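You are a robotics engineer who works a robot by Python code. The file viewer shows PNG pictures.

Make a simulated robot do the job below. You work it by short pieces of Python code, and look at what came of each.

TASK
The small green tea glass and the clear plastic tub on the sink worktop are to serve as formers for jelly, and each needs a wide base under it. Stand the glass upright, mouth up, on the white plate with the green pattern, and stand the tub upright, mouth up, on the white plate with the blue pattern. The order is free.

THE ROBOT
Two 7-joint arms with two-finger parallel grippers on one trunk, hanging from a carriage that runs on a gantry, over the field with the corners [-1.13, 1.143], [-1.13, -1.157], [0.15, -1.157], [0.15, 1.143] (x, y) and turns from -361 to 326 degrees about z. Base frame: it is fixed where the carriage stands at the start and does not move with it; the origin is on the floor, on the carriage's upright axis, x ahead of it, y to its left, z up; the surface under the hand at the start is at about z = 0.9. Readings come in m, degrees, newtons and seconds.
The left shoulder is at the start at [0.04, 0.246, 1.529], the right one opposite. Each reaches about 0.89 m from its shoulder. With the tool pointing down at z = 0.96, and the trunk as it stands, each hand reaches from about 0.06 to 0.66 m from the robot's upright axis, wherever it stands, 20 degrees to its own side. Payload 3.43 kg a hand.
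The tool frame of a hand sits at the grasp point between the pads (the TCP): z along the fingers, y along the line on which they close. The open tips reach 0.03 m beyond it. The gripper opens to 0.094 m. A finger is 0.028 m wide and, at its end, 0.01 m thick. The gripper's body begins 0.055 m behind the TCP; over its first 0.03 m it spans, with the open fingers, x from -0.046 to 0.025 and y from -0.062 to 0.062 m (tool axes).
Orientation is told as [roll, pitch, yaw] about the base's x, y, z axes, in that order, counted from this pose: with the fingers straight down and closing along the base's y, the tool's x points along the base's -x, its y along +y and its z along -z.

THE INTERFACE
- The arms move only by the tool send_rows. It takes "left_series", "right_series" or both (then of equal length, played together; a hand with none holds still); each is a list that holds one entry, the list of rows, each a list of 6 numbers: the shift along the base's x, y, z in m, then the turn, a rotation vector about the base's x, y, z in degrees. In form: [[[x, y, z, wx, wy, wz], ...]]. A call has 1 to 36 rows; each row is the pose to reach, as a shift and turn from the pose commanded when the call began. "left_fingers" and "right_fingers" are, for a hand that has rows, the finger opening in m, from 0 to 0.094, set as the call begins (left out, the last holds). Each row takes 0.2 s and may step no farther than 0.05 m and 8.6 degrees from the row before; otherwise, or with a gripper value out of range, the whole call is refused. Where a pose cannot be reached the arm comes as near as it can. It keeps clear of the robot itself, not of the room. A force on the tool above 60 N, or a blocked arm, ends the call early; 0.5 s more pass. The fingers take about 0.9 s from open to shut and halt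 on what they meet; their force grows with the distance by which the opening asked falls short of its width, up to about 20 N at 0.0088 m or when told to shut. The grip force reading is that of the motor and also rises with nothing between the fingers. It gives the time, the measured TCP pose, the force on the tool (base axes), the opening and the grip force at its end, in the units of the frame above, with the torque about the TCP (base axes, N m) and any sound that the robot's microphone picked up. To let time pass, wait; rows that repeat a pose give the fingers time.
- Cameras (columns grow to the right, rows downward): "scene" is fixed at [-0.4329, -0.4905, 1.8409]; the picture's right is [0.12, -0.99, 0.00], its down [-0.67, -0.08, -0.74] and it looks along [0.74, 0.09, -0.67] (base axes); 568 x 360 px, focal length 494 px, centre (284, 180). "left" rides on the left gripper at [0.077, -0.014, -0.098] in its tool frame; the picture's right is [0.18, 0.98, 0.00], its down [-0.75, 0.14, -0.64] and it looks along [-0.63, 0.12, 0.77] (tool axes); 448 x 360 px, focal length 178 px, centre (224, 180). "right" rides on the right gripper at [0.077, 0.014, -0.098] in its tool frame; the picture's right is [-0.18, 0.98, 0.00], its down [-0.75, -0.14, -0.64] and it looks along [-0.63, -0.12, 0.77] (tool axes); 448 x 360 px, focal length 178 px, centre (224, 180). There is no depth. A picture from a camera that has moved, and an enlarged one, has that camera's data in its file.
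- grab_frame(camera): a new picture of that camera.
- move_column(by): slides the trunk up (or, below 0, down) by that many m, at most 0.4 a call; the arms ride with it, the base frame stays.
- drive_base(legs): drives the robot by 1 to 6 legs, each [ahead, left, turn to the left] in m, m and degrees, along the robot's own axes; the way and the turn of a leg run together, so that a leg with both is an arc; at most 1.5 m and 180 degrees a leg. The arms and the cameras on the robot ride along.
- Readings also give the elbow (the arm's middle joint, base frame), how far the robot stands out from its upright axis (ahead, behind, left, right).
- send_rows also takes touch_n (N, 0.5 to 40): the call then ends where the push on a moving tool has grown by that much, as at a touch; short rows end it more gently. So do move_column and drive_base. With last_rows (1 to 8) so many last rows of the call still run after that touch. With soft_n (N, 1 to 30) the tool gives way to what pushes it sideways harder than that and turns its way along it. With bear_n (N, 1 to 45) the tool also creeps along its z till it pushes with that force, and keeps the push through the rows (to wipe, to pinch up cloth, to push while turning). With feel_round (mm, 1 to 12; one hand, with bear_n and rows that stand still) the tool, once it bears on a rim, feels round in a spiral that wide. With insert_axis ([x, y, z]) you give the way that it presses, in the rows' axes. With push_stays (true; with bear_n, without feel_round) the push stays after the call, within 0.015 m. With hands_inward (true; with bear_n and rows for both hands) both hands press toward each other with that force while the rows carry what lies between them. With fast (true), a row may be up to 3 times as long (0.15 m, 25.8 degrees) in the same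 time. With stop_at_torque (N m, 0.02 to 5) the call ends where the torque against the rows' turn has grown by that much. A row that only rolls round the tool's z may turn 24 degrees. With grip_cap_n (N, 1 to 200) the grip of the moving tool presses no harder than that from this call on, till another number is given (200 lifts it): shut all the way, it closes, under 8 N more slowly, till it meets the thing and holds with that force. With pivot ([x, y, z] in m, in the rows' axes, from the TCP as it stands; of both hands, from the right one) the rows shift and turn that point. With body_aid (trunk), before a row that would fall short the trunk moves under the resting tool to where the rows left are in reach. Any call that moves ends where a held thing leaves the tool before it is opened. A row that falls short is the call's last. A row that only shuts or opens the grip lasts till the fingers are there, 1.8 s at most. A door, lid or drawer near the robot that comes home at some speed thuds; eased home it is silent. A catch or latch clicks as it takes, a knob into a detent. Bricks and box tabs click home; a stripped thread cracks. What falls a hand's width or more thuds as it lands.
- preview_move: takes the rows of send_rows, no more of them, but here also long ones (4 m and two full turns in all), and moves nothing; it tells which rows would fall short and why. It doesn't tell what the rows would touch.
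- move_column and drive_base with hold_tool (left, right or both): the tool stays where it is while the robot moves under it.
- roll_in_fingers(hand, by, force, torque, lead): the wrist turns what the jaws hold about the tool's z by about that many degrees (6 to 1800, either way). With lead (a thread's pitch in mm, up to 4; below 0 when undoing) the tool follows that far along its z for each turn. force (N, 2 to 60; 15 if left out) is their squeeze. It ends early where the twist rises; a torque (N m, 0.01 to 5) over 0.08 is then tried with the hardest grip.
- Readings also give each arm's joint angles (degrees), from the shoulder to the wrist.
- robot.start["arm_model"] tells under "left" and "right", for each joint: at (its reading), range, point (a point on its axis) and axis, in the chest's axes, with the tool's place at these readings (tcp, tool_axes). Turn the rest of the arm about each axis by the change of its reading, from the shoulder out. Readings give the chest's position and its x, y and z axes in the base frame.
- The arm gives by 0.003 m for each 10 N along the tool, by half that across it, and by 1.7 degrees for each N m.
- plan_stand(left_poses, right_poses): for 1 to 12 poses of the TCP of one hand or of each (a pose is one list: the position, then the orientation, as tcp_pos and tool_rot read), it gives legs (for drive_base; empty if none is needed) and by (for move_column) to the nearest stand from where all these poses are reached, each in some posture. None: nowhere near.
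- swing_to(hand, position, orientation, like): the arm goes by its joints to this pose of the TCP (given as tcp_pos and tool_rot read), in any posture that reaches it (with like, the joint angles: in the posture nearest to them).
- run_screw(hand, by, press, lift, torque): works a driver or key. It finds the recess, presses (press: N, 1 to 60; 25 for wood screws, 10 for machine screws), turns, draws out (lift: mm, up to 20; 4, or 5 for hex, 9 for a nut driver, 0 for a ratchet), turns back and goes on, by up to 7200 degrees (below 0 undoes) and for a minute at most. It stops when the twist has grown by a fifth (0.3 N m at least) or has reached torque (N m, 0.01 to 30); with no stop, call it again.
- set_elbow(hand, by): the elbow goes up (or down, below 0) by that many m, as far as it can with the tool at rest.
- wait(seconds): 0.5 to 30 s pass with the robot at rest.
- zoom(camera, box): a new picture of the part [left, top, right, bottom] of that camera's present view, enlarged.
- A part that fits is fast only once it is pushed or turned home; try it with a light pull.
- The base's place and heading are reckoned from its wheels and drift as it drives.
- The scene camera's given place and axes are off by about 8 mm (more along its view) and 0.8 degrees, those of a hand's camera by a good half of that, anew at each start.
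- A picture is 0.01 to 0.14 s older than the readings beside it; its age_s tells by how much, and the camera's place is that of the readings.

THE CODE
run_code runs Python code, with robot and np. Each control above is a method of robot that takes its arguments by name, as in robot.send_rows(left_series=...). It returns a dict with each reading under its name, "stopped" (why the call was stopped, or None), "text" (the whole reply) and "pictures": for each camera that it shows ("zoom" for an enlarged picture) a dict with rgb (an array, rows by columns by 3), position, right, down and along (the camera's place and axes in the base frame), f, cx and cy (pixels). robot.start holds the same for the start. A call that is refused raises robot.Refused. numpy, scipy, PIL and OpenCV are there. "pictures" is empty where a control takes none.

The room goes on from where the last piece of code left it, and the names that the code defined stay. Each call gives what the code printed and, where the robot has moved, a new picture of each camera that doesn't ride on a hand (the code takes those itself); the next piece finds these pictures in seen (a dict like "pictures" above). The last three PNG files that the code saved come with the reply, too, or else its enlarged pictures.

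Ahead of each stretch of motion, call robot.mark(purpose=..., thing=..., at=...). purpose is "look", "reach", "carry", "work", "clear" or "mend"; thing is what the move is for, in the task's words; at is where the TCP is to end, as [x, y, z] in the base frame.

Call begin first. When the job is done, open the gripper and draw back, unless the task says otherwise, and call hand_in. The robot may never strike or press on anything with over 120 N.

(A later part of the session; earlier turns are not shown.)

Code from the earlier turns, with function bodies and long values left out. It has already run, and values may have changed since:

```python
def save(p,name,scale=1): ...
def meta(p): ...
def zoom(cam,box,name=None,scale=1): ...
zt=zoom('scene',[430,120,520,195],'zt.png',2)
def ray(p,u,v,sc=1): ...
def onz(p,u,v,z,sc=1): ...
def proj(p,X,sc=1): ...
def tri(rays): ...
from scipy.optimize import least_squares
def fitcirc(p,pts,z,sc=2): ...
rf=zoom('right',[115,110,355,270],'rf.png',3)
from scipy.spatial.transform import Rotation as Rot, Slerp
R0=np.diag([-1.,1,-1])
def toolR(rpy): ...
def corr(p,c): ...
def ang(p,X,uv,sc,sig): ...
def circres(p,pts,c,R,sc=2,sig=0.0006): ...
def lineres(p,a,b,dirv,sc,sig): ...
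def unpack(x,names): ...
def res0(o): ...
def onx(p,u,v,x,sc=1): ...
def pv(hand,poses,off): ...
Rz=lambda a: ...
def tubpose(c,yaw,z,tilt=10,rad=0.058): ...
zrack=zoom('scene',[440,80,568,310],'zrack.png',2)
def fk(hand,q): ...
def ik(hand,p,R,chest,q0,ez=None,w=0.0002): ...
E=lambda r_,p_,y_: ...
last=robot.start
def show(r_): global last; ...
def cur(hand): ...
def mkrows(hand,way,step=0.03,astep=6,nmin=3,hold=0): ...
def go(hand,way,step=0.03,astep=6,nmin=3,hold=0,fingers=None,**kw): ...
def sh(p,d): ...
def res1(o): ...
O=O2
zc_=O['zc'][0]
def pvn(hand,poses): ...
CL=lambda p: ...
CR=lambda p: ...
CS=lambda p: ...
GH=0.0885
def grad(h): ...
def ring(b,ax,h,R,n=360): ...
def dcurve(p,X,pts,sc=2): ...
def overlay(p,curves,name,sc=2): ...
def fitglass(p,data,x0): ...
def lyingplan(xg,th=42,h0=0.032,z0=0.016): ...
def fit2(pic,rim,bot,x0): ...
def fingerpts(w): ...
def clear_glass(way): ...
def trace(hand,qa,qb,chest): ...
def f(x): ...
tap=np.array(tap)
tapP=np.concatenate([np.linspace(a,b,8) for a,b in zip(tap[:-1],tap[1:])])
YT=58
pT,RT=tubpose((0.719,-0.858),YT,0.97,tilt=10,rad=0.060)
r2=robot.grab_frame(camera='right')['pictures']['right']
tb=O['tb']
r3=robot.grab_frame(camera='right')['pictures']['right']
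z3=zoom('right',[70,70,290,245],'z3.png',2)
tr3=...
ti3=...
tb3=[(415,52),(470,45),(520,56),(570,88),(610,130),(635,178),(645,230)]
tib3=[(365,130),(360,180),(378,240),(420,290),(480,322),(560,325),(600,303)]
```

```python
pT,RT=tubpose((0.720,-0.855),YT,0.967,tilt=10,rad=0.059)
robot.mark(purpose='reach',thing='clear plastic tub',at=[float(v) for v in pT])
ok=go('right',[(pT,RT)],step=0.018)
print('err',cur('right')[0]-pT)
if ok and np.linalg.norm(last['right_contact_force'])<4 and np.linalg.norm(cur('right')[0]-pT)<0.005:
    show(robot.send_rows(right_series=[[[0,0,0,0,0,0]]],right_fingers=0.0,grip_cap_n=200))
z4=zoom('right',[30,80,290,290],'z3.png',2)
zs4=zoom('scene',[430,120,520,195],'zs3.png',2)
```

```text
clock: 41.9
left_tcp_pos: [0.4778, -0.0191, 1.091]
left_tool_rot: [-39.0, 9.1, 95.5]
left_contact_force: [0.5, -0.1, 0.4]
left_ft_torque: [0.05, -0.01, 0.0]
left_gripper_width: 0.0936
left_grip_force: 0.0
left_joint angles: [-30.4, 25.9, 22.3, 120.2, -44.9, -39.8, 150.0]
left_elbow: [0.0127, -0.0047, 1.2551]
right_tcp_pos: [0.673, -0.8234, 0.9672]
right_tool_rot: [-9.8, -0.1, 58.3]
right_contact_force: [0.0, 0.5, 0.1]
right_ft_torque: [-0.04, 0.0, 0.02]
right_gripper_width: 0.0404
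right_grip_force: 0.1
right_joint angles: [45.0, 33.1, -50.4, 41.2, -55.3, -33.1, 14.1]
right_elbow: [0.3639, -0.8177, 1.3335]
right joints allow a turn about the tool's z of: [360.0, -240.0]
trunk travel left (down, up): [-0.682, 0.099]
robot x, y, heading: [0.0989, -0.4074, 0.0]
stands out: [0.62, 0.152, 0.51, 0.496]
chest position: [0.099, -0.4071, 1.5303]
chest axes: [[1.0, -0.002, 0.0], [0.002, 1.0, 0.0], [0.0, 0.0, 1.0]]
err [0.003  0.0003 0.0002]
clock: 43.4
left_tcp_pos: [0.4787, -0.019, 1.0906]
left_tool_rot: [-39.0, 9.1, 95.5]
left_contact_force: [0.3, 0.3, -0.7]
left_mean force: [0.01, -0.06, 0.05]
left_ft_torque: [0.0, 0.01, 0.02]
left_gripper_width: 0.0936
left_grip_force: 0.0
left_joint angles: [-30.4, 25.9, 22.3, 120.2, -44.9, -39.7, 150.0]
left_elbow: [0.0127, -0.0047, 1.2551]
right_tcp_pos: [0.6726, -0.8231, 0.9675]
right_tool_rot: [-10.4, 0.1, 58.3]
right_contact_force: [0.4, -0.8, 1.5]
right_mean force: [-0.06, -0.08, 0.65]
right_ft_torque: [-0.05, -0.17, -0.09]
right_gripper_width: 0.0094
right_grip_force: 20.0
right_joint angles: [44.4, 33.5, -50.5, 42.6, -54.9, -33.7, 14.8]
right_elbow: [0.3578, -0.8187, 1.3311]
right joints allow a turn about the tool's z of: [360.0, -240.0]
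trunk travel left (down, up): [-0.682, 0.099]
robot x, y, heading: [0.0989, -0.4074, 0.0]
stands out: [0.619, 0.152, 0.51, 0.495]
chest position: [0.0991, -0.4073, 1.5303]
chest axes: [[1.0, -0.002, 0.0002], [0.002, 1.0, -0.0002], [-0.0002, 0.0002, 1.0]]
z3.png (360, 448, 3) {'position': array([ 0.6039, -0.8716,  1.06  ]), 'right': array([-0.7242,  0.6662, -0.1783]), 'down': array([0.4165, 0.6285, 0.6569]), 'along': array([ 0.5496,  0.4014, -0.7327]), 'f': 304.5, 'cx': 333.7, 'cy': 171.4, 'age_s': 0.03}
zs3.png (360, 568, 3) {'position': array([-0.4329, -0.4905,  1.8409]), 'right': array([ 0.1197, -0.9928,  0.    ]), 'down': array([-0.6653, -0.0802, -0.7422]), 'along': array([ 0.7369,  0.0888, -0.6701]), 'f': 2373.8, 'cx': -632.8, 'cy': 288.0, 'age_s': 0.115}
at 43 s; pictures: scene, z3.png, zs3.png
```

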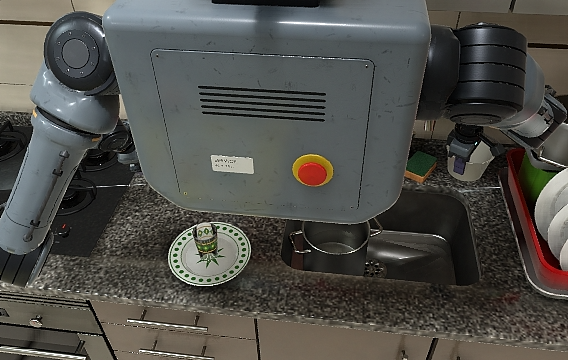

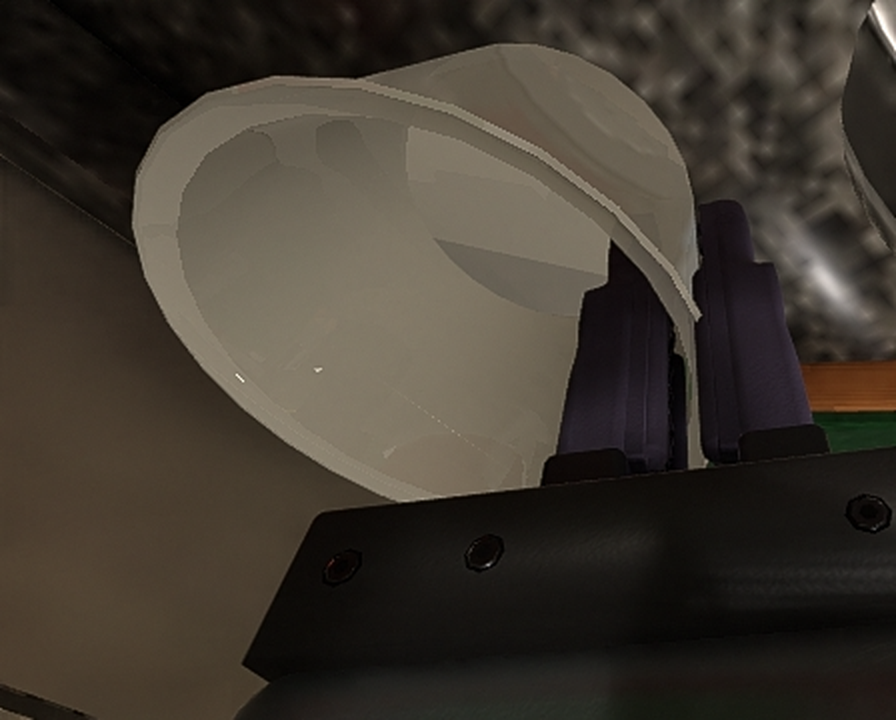

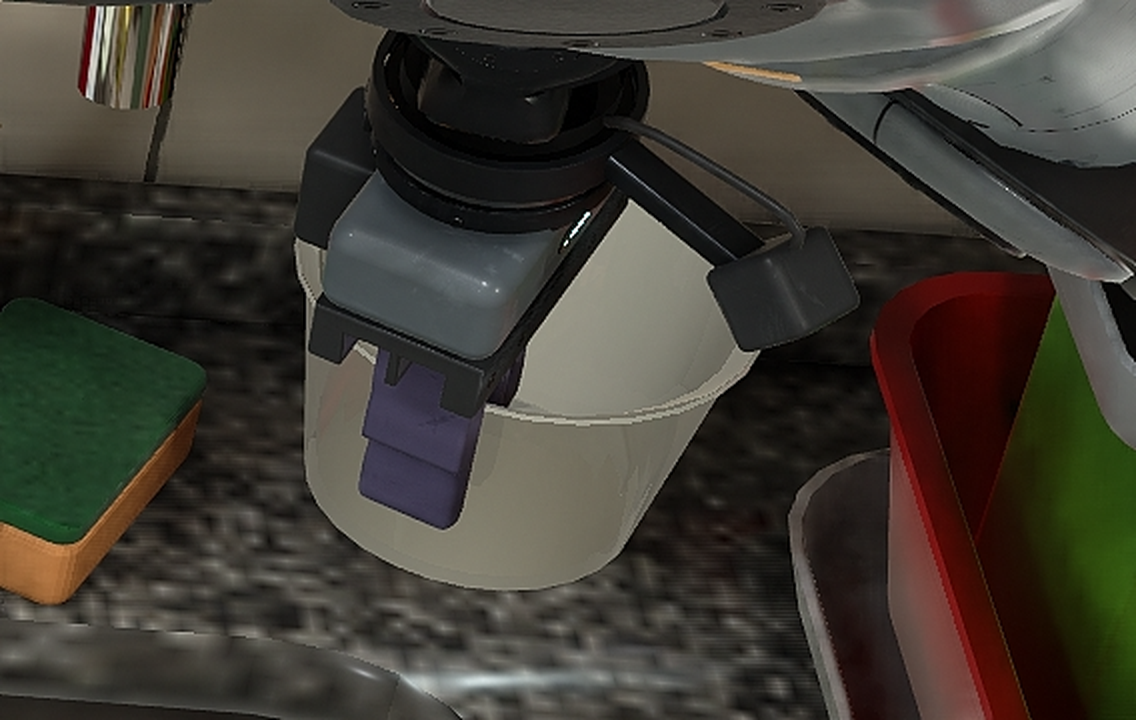

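```python
p4,R4=cur('right')
robot.mark(purpose='carry',thing='clear plastic tub',at=[0.53,-0.27,0.972])
go('right',[(p4+[-0.002,0,0.032],RT)],step=0.009)
z5=zoom('right',[30,80,290,290],'z3.png',2)
zs5=zoom('scene',[430,120,520,195],'zs3.png',2)
for dy in [0,0.12,0.2]:
  for yf in [58,90,115]:
    off=np.array([0,dy,0])
    P=[tubpose((0.50,-0.85),60,1.01),tubpose((0.49,-0.6),(60+yf)/2,1.02),tubpose((0.588,-0.264-dy),yf,1.01),tubpose((0.588,-0.264-dy),yf,0.965),tubpose((0.58,-0.264-dy),yf,1.05),tubpose((0.5,-0.45-dy),yf,1.1)]
    print(dy,yf,pvn('right',P)[:150])
```

```text
clock: 44.7
left_tcp_pos: [0.4785, -0.0188, 1.0906]
left_tool_rot: [-39.0, 9.1, 95.5]
left_contact_force: [0.8, -0.2, 0.7]
left_ft_torque: [0.0, 0.02, 0.02]
left_gripper_width: 0.0936
left_grip_force: 0.1
left_joint angles: [-30.4, 25.9, 22.3, 120.2, -44.9, -39.7, 150.0]
left_elbow: [0.0127, -0.0047, 1.2551]
right_tcp_pos: [0.6683, -0.8251, 0.9975]
right_tool_rot: [-9.3, 0.2, 57.8]
right_contact_force: [0.0, -0.1, 0.0]
right_ft_torque: [0.0, 0.02, 0.01]
right_gripper_width: 0.0092
right_grip_force: 19.6
right_joint angles: [44.6, 36.5, -48.1, 48.9, -61.7, -35.9, 20.0]
right_elbow: [0.3534, -0.8381, 1.3398]
right joints allow a turn about the tool's z of: [360.0, -240.0]
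trunk travel left (down, up): [-0.682, 0.099]
robot x, y, heading: [0.099, -0.4074, 0.0]
stands out: [0.616, 0.152, 0.51, 0.51]
chest position: [0.099, -0.4071, 1.5303]
chest axes: [[1.0, -0.002, 0.0], [0.002, 1.0, 0.0], [0.0, 0.0, 1.0]]
z3.png (360, 448, 3) {'position': array([ 0.6   , -0.8727,  1.0903]), 'right': array([-0.7241,  0.6708, -0.1606]), 'down': array([0.4302, 0.6212, 0.655 ]), 'along': array([ 0.5391,  0.4052, -0.7384]), 'f': 304.5, 'cx': 333.7, 'cy': 171.4, 'age_s': 0.047}
zs3.png (360, 568, 3) {'position': array([-0.4329, -0.4905,  1.8409]), 'right': array([ 0.1197, -0.9928,  0.    ]), 'down': array([-0.6653, -0.0802, -0.7422]), 'along': array([ 0.7369,  0.0888, -0.6701]), 'f': 2373.8, 'cx': -632.8, 'cy': 288.0, 'age_s': 0.065}
0 58 right hand would fall short: row 3, 4, 5 (row 3: the arm would meet the robot's body; short by 0.027 m and 0.0 degrees; another posture of the arm rea
0 90 every row is in reach
0 115 every row is in reach
0.12 58 every row is in reach
0.12 90 every row is in reach
0.12 115 every row is in reach
0.2 58 every row is in reach
0.2 90 every row is in reach
0.2 115 every row is in reach
at 45 s; pictures: scene, z3.png, zs3.png
```

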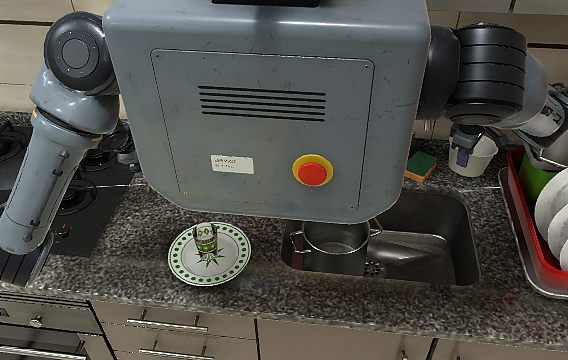

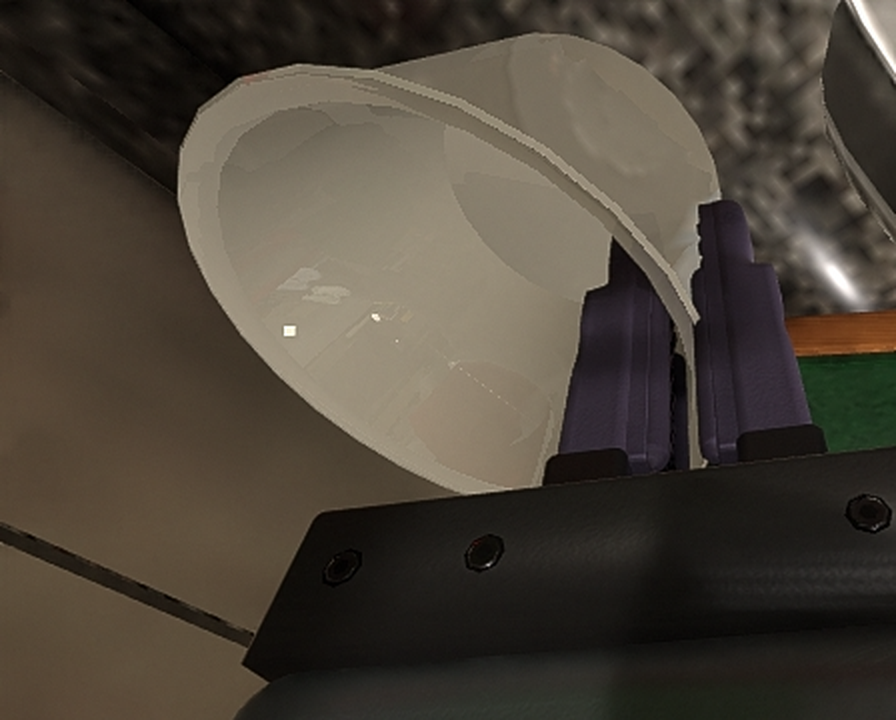

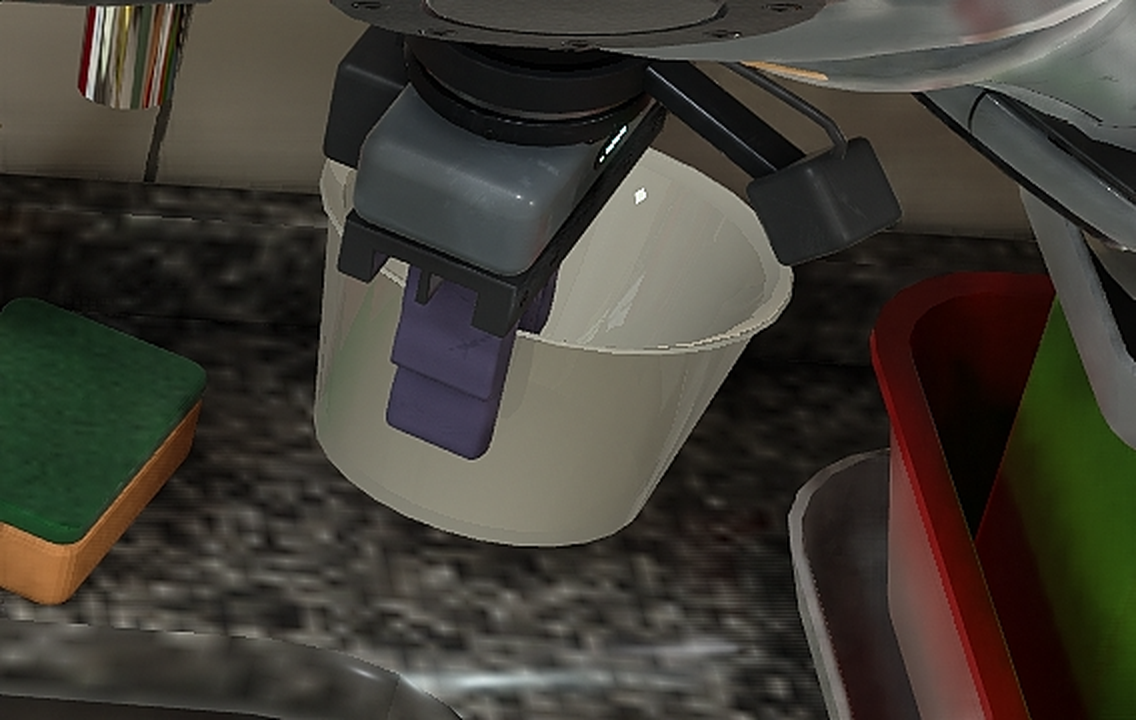

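```python
TH=0.078;TR1=0.0658;TR0=0.0485
def fittub(data,x0):
    def f(x):
        ax=np.array(x[3:6]);Er=[100*(np.linalg.norm(ax)-1)]
        for pic,h,Rr,pts in data: Er+=dcurve(pic,ring(x[:3],ax,h,Rr),pts)
        return Er
    so=least_squares(f,x0,x_scale=[.01,.01,.01,.1,.1,.1]);return so.x,np.sqrt(np.mean(so.fun**2))
tr4=[(133,215),(138,168),(160,126),(210,91),(280,75),(360,80),(450,104),(540,148),(620,210),(675,275),(400,501),(320,463),(240,404),(175,332),(146,275)]
tr5=[(178,190),(181,148),(200,108),(245,76),(305,64),(375,69),(460,98),(545,146),(620,210),(672,274),(462,494),(390,462),(310,405),(240,332),(195,255)]
print('before',fittub([(CR(z3),TH,TR1,tr3)],[0.72,-0.855,0.898,0,0,1]))
print('pinched',fittub([(CR(z4),TH,TR1,tr4)],[0.72,-0.855,0.898,0,0,1]))
xt,e=fittub([(CR(z5),TH,TR1,tr5)],[0.71,-0.85,0.925,0.1,-0.05,1]);print('lifted',xt,e,np.degrees(np.arccos(xt[5]/np.linalg.norm(xt[3:]))))
print('scene',fittub([(CS(zs5),TH,TR1,[(320,182),(326,158),(330,222),(540,342),(620,353),(700,349),(760,327),(792,290),(655,149),(710,176),(745,203)]),(CS(zs5),0,TR0,[(315,420),(335,465),(400,515),(470,540),(540,546),(600,539),(632,520)])],xt))
overlay(CS(zs5),[ring(xt[:3],xt[3:],TH,TR1),ring(xt[:3],xt[3:],0,TR0)],'ov.png')
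for z in [0.85,0.87,0.89,0.91]:
    print('pot',z,fitcirc(CS(zrack),[(303,465),(340,402),(405,387),(480,410),(517,470),(490,525),(420,545),(340,522)],z),fitcirc(CR(rf),[(283,230),(340,120),(470,73),(620,140),(675,260),(620,380),(490,429),(360,388)],z,3))
l12=robot.grab_frame(camera='left')['pictures']['left']; save(l12,'left.png',2)
```

```text
before (array([ 0.7192, -0.8547,  0.8982,  0.011 , -0.0037,  0.9999]), np.float64(0.9989151484446337))
pinched (array([ 0.7232, -0.8519,  0.898 , -0.0057, -0.0024,  1.    ]), np.float64(0.6219672160523849))
lifted [ 0.7099 -0.847   0.9208  0.0979 -0.0739  0.9925] 0.47504351087904956 7.044927480857683
scene (array([ 0.7108, -0.8514,  0.9186,  0.1084, -0.0517,  0.9928]), np.float64(1.1387665956090547))
pot 0.85 (array([ 0.497 , -0.4965]), np.float64(0.09243865683166556), np.float64(0.0007542822443751604)) (array([ 0.4878, -0.5031]), np.float64(0.09543406692986317), np.float64(0.001222577786622345))
pot 0.87 (array([ 0.4784, -0.4964]), np.float64(0.09057081985427329), np.float64(0.0007390410420933105)) (array([ 0.4776, -0.4982]), np.float64(0.09108108692107719), np.float64(0.001166813038922089))
pot 0.89 (array([ 0.4598, -0.4963]), np.float64(0.08870298287687879), np.float64(0.0007237998398114501)) (array([ 0.4674, -0.4934]), np.float64(0.08672810691228774), np.float64(0.0011110482912217873))
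pot 0.91 (array([ 0.4412, -0.4962]), np.float64(0.0868351458994861), np.float64(0.0007085586375295785)) (array([ 0.4572, -0.4885]), np.float64(0.08237512690349867), np.float64(0.001055283543521524))
at 45 s; pictures: ov.png, left.png
```

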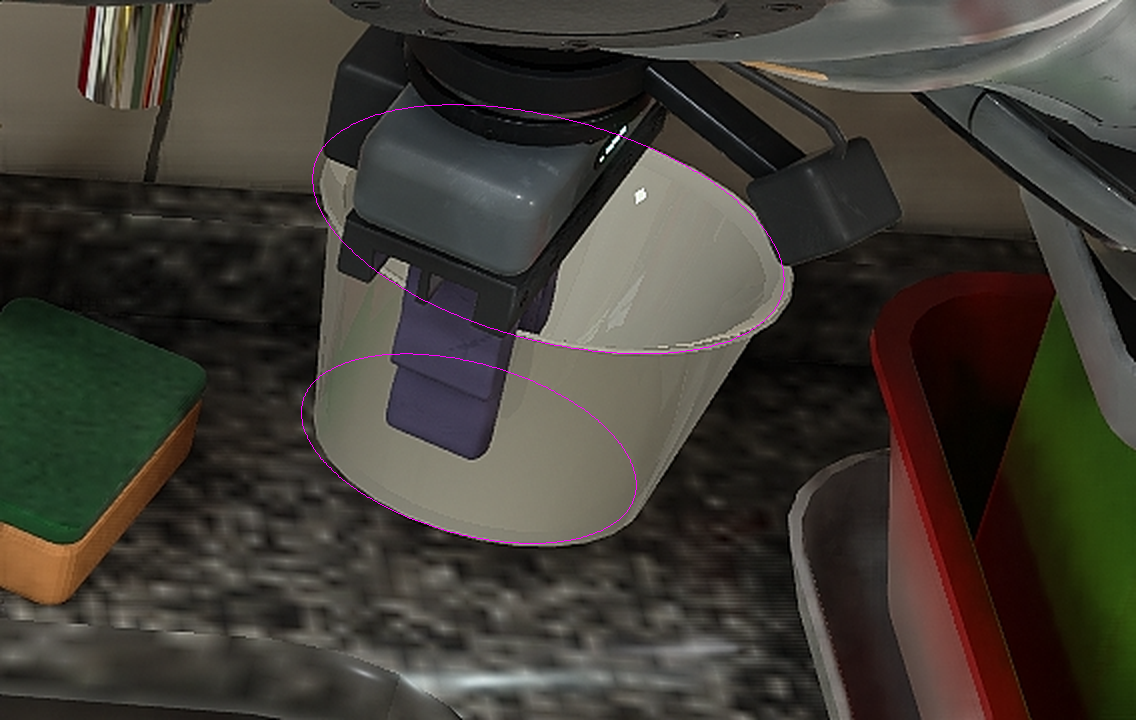

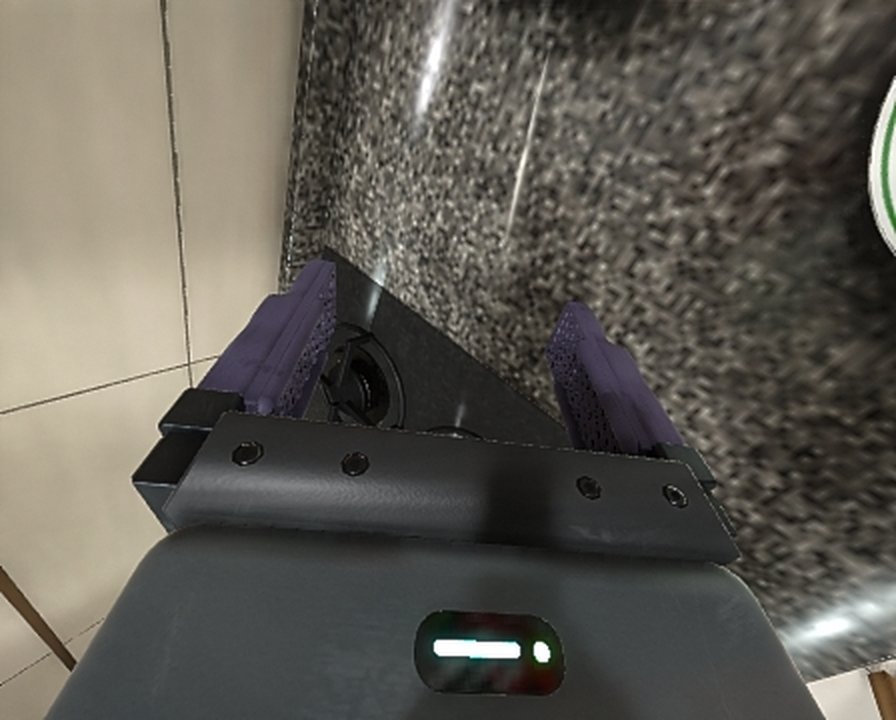

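```python
p,R=cur('right')
axw=0.6*xt[3:]+0.4*np.array([0.1084,-0.0517,0.9928]);axw/=np.linalg.norm(axw)
tax=R.inv().apply(axw);tbt=R.inv().apply(xt[:3]-p)
Rl=Rot.from_rotvec(np.cross(axw,[0,0,1]))*R
BP=np.array([0.5885,-0.262,0.9025])
RF=Rz(42)*Rl;TF=BP-RF.apply(tbt);print(TF,RF.as_euler('xyz',degrees=True),'left cam',l12['position'])
way=[((0.56,-0.823,1.012),Rl),((0.465,-0.785,1.02),Rz(5)*Rl),((0.435,-0.68,1.022),Rz(15)*Rl),((0.455,-0.50,1.022),Rz(30)*Rl),(TF+[-0.015,-0.04,0.042],RF),(TF+[0,0,0.022],RF)]
rows=np.array(mkrows('right',way,step=0.03));print(len(rows))
hand=np.array([(x,y,z) for x in(-0.05,0.03) for y in(-0.052,0,0.052) for z in(-0.055,-0.11,-0.15)]+[(0.1,0.014,-0.1),(0.095,0.035,-0.1),(0.095,-0.005,-0.1)])
q=np.array(last['right_joint angles']);chest=np.array(last['chest position']);mins=[]
for r_ in rows:
    Rr=Rot.from_rotvec(r_[3:],degrees=True)*R;X=p+r_[:3]+hand@(Rr.as_matrix()@R0).T
    q,e,pts=ik('right',p+r_[:3],Rr,chest,q)
    arm=np.concatenate([np.linspace(pts[3],pts[4],10),np.linspace(pts[4],pts[5],4),pts[6:7]])
    B=ring(p+r_[:3]+Rr.apply(tbt),Rr.apply(tax),0,TR0,30)
    mins.append([np.linalg.norm(X[:,None]-tapP,axis=2).min()-0.013,np.linalg.norm(arm[:,None]-tapP,axis=2).min()-0.013-0.055,X[:,1].min()+0.945,B[:,2].min()])
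mins=np.array(mins);print(mins[::3].round(3),mins.min(0))
if mins.min(0)[:3].min()>0.025:
    robot.mark(purpose='carry',thing='clear plastic tub',at=[float(v) for v in TF])
    go('right',way,step=0.03)
    r6=robot.grab_frame(camera='right')['pictures']['right'];save(r6,'right.png',2)
    z6_=zoom('right',[30,80,290,290],'z3.png',2)
```

```text
[ 0.5341 -0.275   0.973 ] [-16.2354   0.2326  99.7738] left cam [ 0.4329 -0.0848  1.1886]
34
[[0.066 0.066 0.046 0.916]
 [0.041 0.049 0.048 0.924]
 [0.034 0.04  0.053 0.938]
 [0.068 0.067 0.068 0.947]
 [0.068 0.088 0.118 0.951]
 [0.103 0.105 0.202 0.952]
 [0.126 0.106 0.282 0.952]
 [0.165 0.132 0.362 0.951]
 [0.209 0.146 0.442 0.95 ]
 [0.263 0.158 0.512 0.946]
 [0.288 0.175 0.552 0.933]
 [0.295 0.183 0.565 0.924]] [0.0258 0.0383 0.0459 0.9155]
clock: 51.8
left_tcp_pos: [0.4784, -0.0188, 1.0906]
left_tool_rot: [-39.0, 9.1, 95.5]
left_contact_force: [-0.8, 0.4, 0.5]
left_ft_torque: [0.0, 0.02, 0.02]
left_gripper_width: 0.0936
left_grip_force: 0.1
left_joint angles: [-30.4, 25.9, 22.3, 120.3, -45.0, -39.8, 150.2]
left_elbow: [0.0111, 0.0002, 1.2555]
right_tcp_pos: [0.5348, -0.2734, 0.9951]
right_tool_rot: [-16.4, -0.3, 99.8]
right_contact_force: [0.5, -0.1, -0.4]
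right_ft_torque: [0.02, 0.03, -0.03]
right_gripper_width: 0.0092
right_grip_force: 19.5
right_joint angles: [41.6, -7.2, -74.3, 59.7, -52.8, -60.1, 23.5]
right_elbow: [0.3637, -0.5816, 1.2898]
right joints allow a turn about the tool's z of: [130.0, -250.0]
trunk travel left (down, up): [-0.682, 0.099]
robot x, y, heading: [0.0989, -0.4074, 0.0]
stands out: [0.47, 0.152, 0.51, 0.31]
chest position: [0.099, -0.4071, 1.5298]
chest axes: [[1.0, -0.002, 0.0], [0.002, 1.0, 0.0], [0.0, 0.0, 1.0]]
z3.png (360, 448, 3) {'position': array([ 0.5053, -0.3561,  1.0831]), 'right': array([-0.9606,  0.022 , -0.2771]), 'down': array([-0.173 ,  0.733 ,  0.6579]), 'along': array([ 0.2175,  0.6799, -0.7003]), 'f': 304.5, 'cx': 333.7, 'cy': 171.4, 'age_s': 0.05}
at 52 s; pictures: scene, right.png, z3.png
```

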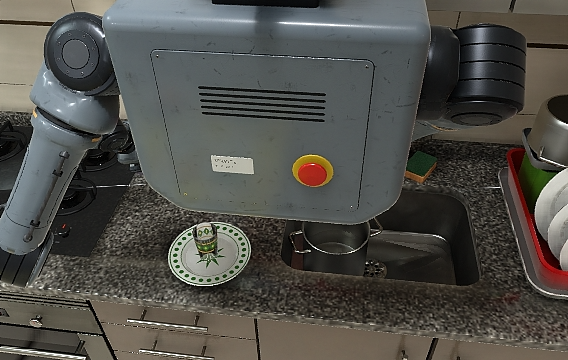

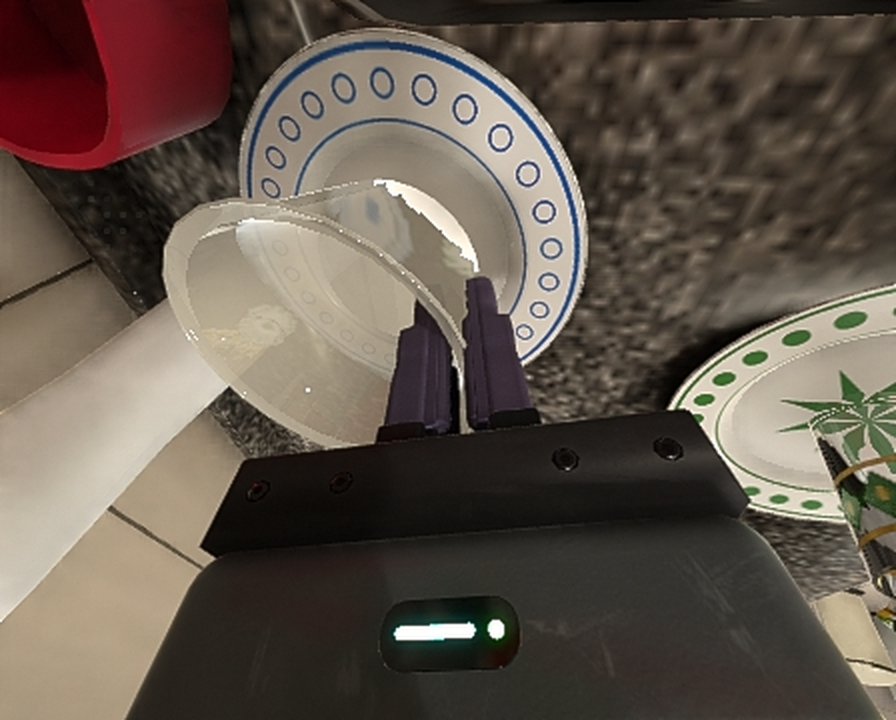

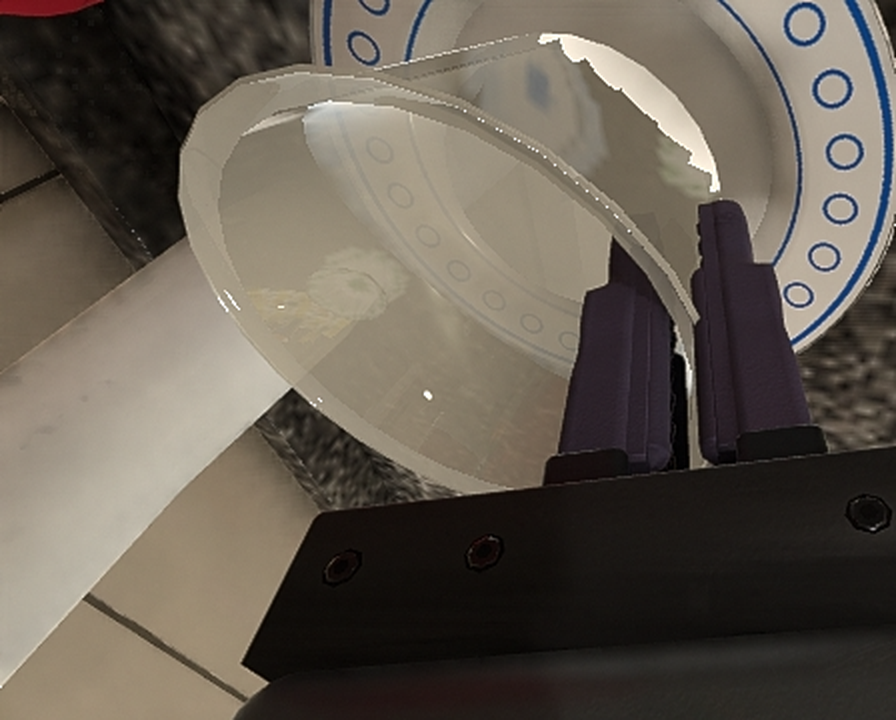

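```python
c,Rr,e=fitcirc(CR(r6),[(239,175),(252,110),(290,60),(340,33),(390,28),(460,48),(520,92),(570,160),(590,240),(578,305),(545,352)],0.9165);print(c,Rr,e)
xt6,e=fittub([(CR(z6_),TH,TR1,tr5)],[0.588,-0.262,0.925,0,0,1]);print(xt6,e)
d=c-xt6[:2];print('shift',d)
if np.linalg.norm(d)<0.01:
    robot.mark(purpose='carry',thing='clear plastic tub',at=[float(v) for v in TF+np.r_[d,0]])
    zs=[0.005,0.010,0.015,0.018]+list(np.arange(0.0195,0.0285,0.0012))
    show(robot.send_rows(right_series=[[[float(d[0]*min(1,z/0.012)),float(d[1]*min(1,z/0.012)),-float(z),0,0,0] for z in zs]],touch_n=2.0))
    r7=robot.grab_frame(camera='right')['pictures']['right'];save(r7,'right.png',2)
    z7_=zoom('right',[30,80,290,290],'z3.png',2)
    p,R=cur('right');print('tub bottom',p+R.apply(tbt),R.apply(tax))
```

```text
[ 0.5873 -0.2601] 0.09986808775366916 0.00028876947004760444
[ 0.5897 -0.2595  0.925   0.0025 -0.0151  0.9999] 0.4750299352904209
shift [-0.0024 -0.0007]
clock: 54.5
left_tcp_pos: [0.4784, -0.0188, 1.0906]
left_tool_rot: [-39.0, 9.1, 95.5]
left_contact_force: [-0.2, 0.1, -0.3]
left_ft_torque: [-0.01, 0.04, 0.01]
left_gripper_width: 0.0936
left_grip_force: 0.1
left_joint angles: [-30.4, 25.9, 22.3, 120.3, -45.0, -39.8, 150.2]
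left_elbow: [0.0111, 0.0002, 1.2555]
right_tcp_pos: [0.5327, -0.2756, 0.9716]
right_tool_rot: [-16.6, -0.2, 99.9]
right_contact_force: [-0.2, 0.9, 0.7]
right_ft_torque: [0.0, -0.1, 0.01]
right_gripper_width: 0.0092
right_grip_force: 19.9
right_joint angles: [41.5, -7.6, -77.8, 56.4, -47.3, -56.9, 20.9]
right_elbow: [0.3646, -0.5791, 1.2841]
right joints allow a turn about the tool's z of: [110.0, -250.0]
trunk travel left (down, up): [-0.682, 0.099]
robot x, y, heading: [0.0989, -0.4074, 0.0]
stands out: [0.467, 0.152, 0.51, 0.311]
chest position: [0.099, -0.4071, 1.5298]
chest axes: [[1.0, -0.002, 0.0], [0.002, 1.0, 0.0], [0.0, 0.0, 1.0]]
stopped in row 11 (right hand): the force on the tool changed by as much as was asked; the commanded pose now lies on the row's line, as far along as the tool got
z3.png (360, 448, 3) {'position': array([ 0.5017, -0.3581,  1.0599]), 'right': array([-0.9602,  0.0215, -0.2788]), 'down': array([-0.1749,  0.732 ,  0.6585]), 'along': array([ 0.2182,  0.681 , -0.6991]), 'f': 304.5, 'cx': 333.7, 'cy': 171.4, 'age_s': 0.048}
tub bottom [ 0.5874 -0.2619  0.9015] [-0.0047 -0.0085  1.    ]
at 55 s; pictures: scene, right.png, z3.png
```

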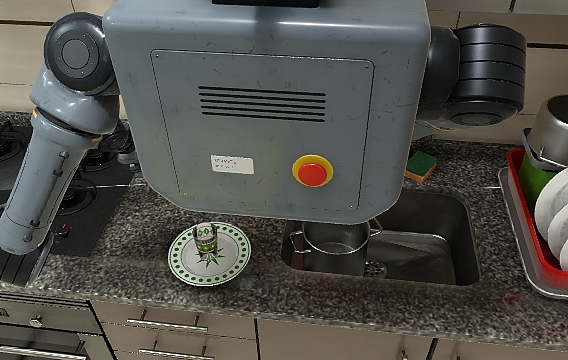

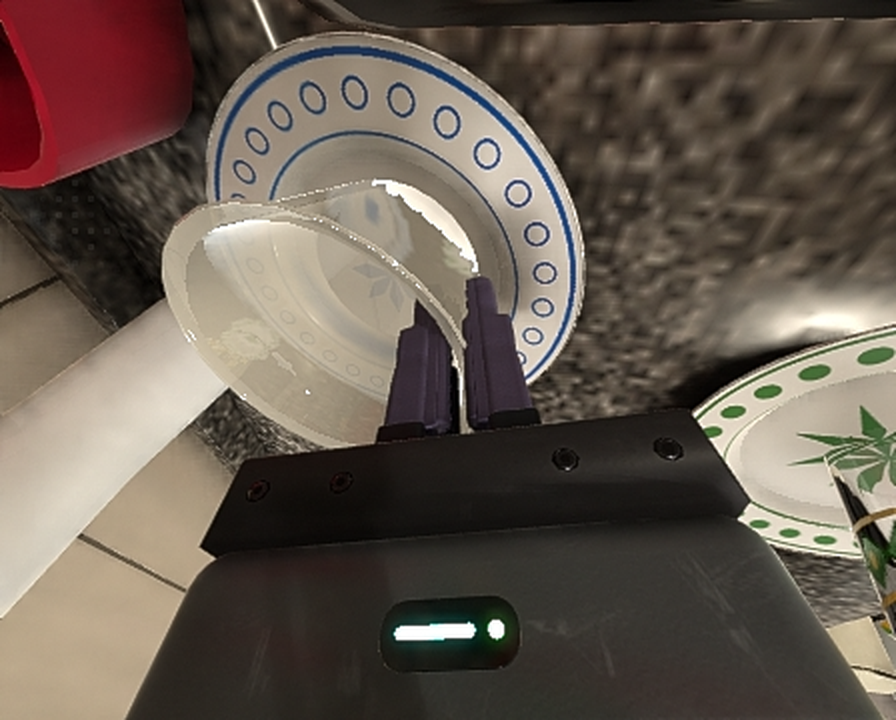

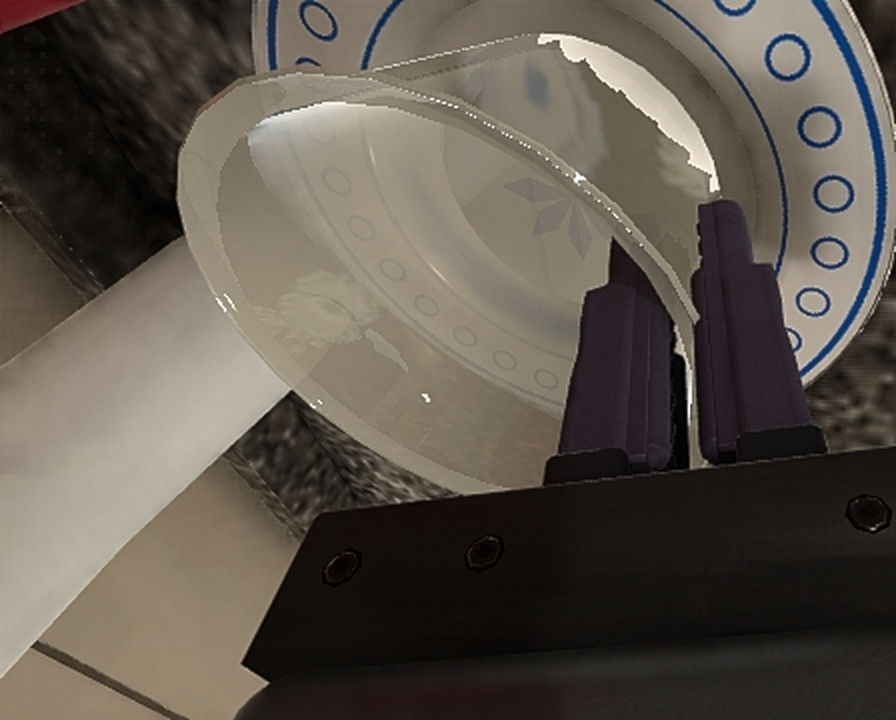

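```python
p,R=cur('right')
way=[(p+R.apply([0,0,0.065]),R),((0.475,-0.36,1.10),R)]
t=robot.preview_move(right_series=[mkrows('right',way,step=0.025)])['text'];print(t)
robot.mark(purpose='clear',thing='clear plastic tub',at=[0.475,-0.36,1.10])
show(robot.send_rows(right_series=[[[0,0,0,0,0,0]]],right_fingers=0.05))
if last['right_gripper_width']>0.04:
    go('right',way,step=0.025,fingers=0.094)
r8=robot.grab_frame(camera='right')['pictures']['right'];save(r8,'right.png',2)
u,v=proj(CR(r8),[0.5875,-0.261,0.94])[0]
z8_=zoom('right',[int(u-85),int(v-68),int(u+85),int(v+68)],'z3.png',2)
zs8=zoom('scene',[160,210,260,295],'zs3.png',2)
```

```text
every row is in reach
clock: 55.9
left_tcp_pos: [0.4785, -0.0189, 1.0906]
left_tool_rot: [-39.0, 9.1, 95.5]
left_contact_force: [-1.0, 0.3, -0.4]
left_mean force: [-0.18, -0.18, 0.04]
left_ft_torque: [-0.02, 0.0, -0.02]
left_gripper_width: 0.0936
left_grip_force: 0.1
left_joint angles: [-30.4, 25.9, 22.3, 120.3, -45.0, -39.8, 150.2]
left_elbow: [0.0111, 0.0002, 1.2555]
right_tcp_pos: [0.532, -0.2744, 0.9726]
right_tool_rot: [-16.5, 0.1, 99.9]
right_contact_force: [1.0, -1.0, 0.4]
right_mean force: [-0.03, -0.07, 0.18]
right_ft_torque: [-0.01, -0.02, 0.01]
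right_gripper_width: 0.0497
right_grip_force: 0.0
right_joint angles: [41.5, -7.8, -77.7, 56.3, -47.6, -57.4, 20.9]
right_elbow: [0.3677, -0.5774, 1.2838]
right joints allow a turn about the tool's z of: [110.0, -250.0]
trunk travel left (down, up): [-0.682, 0.099]
robot x, y, heading: [0.0989, -0.4074, 0.0]
stands out: [0.478, 0.152, 0.51, 0.311]
chest position: [0.099, -0.4072, 1.5298]
chest axes: [[1.0, -0.002, 0.0001], [0.002, 1.0, -0.0001], [-0.0001, 0.0001, 1.0]]
clock: 59.2
left_tcp_pos: [0.4784, -0.0188, 1.0906]
left_tool_rot: [-39.0, 9.1, 95.5]
left_contact_force: [0.3, 0.3, -0.1]
left_ft_torque: [0.02, 0.02, -0.01]
left_gripper_width: 0.0936
left_grip_force: 0.0
left_joint angles: [-30.4, 25.9, 22.3, 120.3, -45.1, -39.8, 150.3]
left_elbow: [0.0111, 0.0002, 1.2555]
right_tcp_pos: [0.4761, -0.3617, 1.0989]
right_tool_rot: [-16.4, -0.1, 99.9]
right_contact_force: [-0.1, -0.5, 0.2]
right_ft_torque: [-0.01, 0.01, -0.02]
right_gripper_width: 0.0939
right_grip_force: 0.0
right_joint angles: [7.5, 1.0, -43.7, 105.2, -27.5, -96.8, -28.9]
right_elbow: [0.2046, -0.6403, 1.1968]
right joints allow a turn about the tool's z of: [270.0, -110.0]
trunk travel left (down, up): [-0.682, 0.099]
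robot x, y, heading: [0.0989, -0.4074, 0.0]
stands out: [0.442, 0.152, 0.51, 0.318]
chest position: [0.0989, -0.408, 1.528]
chest axes: [[1.0, -0.002, 0.0], [0.002, 1.0, 0.0], [0.0, 0.0, 1.0]]
z3.png (360, 448, 3) {'position': array([ 0.4467, -0.4436,  1.1889]), 'right': array([-0.9597,  0.0203, -0.2802]), 'down': array([-0.1765,  0.7325,  0.6575]), 'along': array([ 0.2186,  0.6805, -0.6994]), 'f': 468.0, 'cx': 305.7, 'cy': 261.7, 'age_s': 0.019}
zs3.png (360, 568, 3) {'position': array([-0.4329, -0.4905,  1.8409]), 'right': array([ 0.1197, -0.9928,  0.    ]), 'down': array([-0.6653, -0.0802, -0.7422]), 'along': array([ 0.7369,  0.0888, -0.6701]), 'f': 2094.5, 'cx': 597.4, 'cy': -127.1, 'age_s': 0.104}
at 59 s; pictures: scene, right.png, z3.png, zs3.png
```

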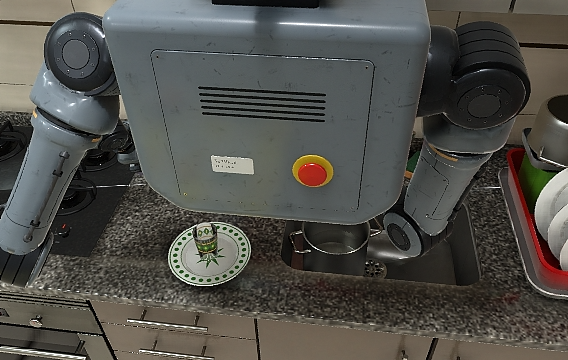

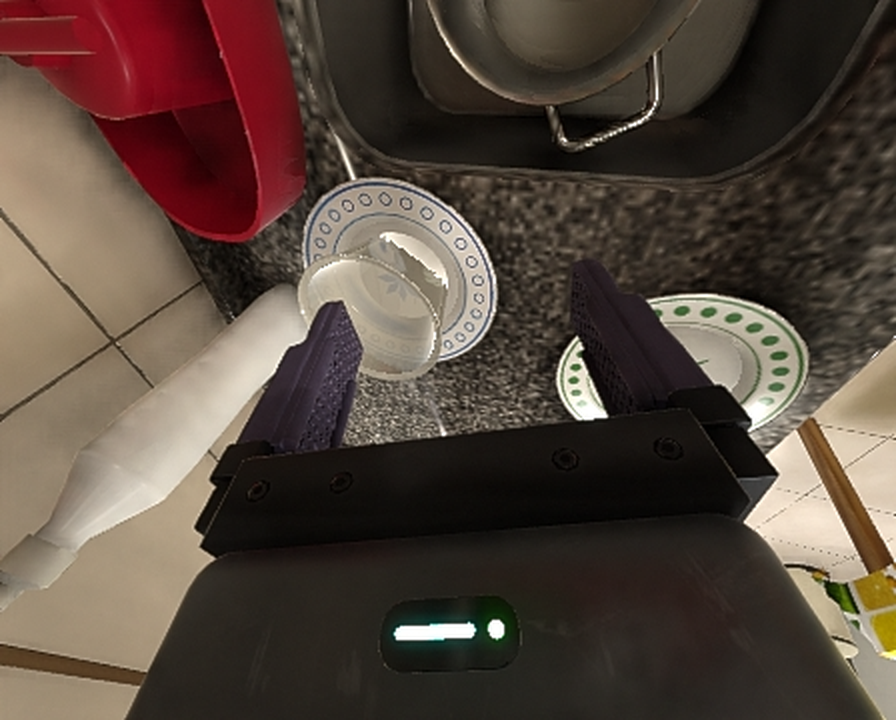

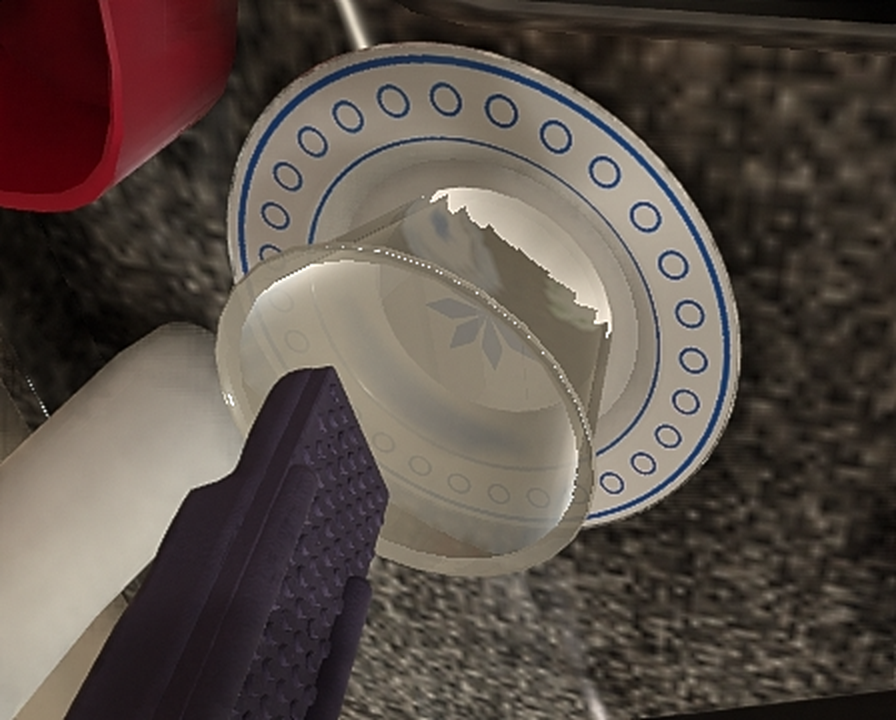

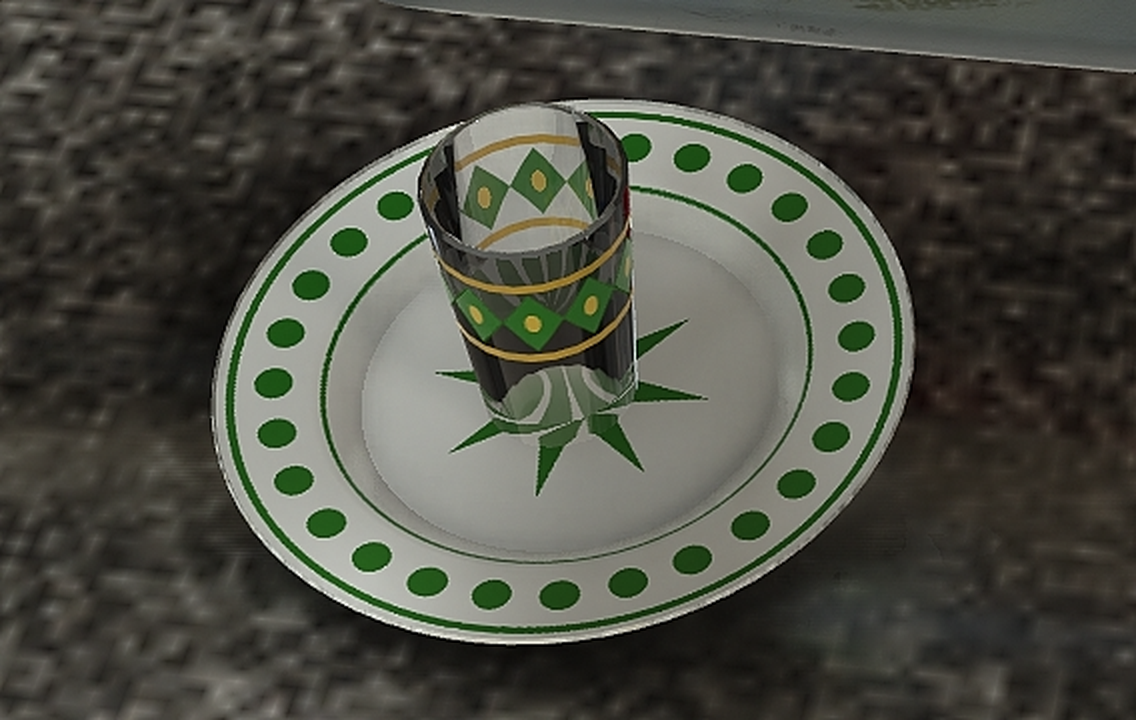

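```python
xf,e=fittub([(CR(z8_),TH,TR1,[(215,345),(228,295),(270,257),(340,241),(420,256),(500,300),(560,365),(592,440),(592,505),(560,552),(490,576),(420,570),(225,405)])],[0.588,-0.262,0.902,0,0,1])
print('tub',xf,e,'plate',fitcirc(CR(z8_),[(226,225),(255,122),(330,57),(420,42),(540,72),(660,165),(735,290),(735,400),(680,487),(610,523)],0.9165))
print('glass rim',fitcirc(CS(zs8),[(418,190),(435,145),(480,112),(540,101),(600,120),(628,170),(610,218),(560,250),(495,257),(440,235)],0.9025+GH),'plate',fitcirc(CS(zs8),[(211,405),(260,260),(400,148),(620,98),(820,165),(914,345),(850,510),(700,612),(510,645),(310,585)],0.9177))
```

```text
tub [ 0.587  -0.261   0.9035 -0.0109 -0.0117  0.9999] 0.8407870394248019 plate (array([ 0.5881, -0.26  ]), np.float64(0.10045952637592796), np.float64(0.0005153985373123322))
glass rim (array([ 0.3199, -0.195 ]), np.float64(0.028835174630189926), np.float64(0.0002869397232615663)) plate (array([ 0.3189, -0.1983]), np.float64(0.10009642522152849), np.float64(0.0006707441874382066))
at 59 s; pictures: none, as the robot has not moved
```

Request:
hand_in()

```text
Handed in.
```

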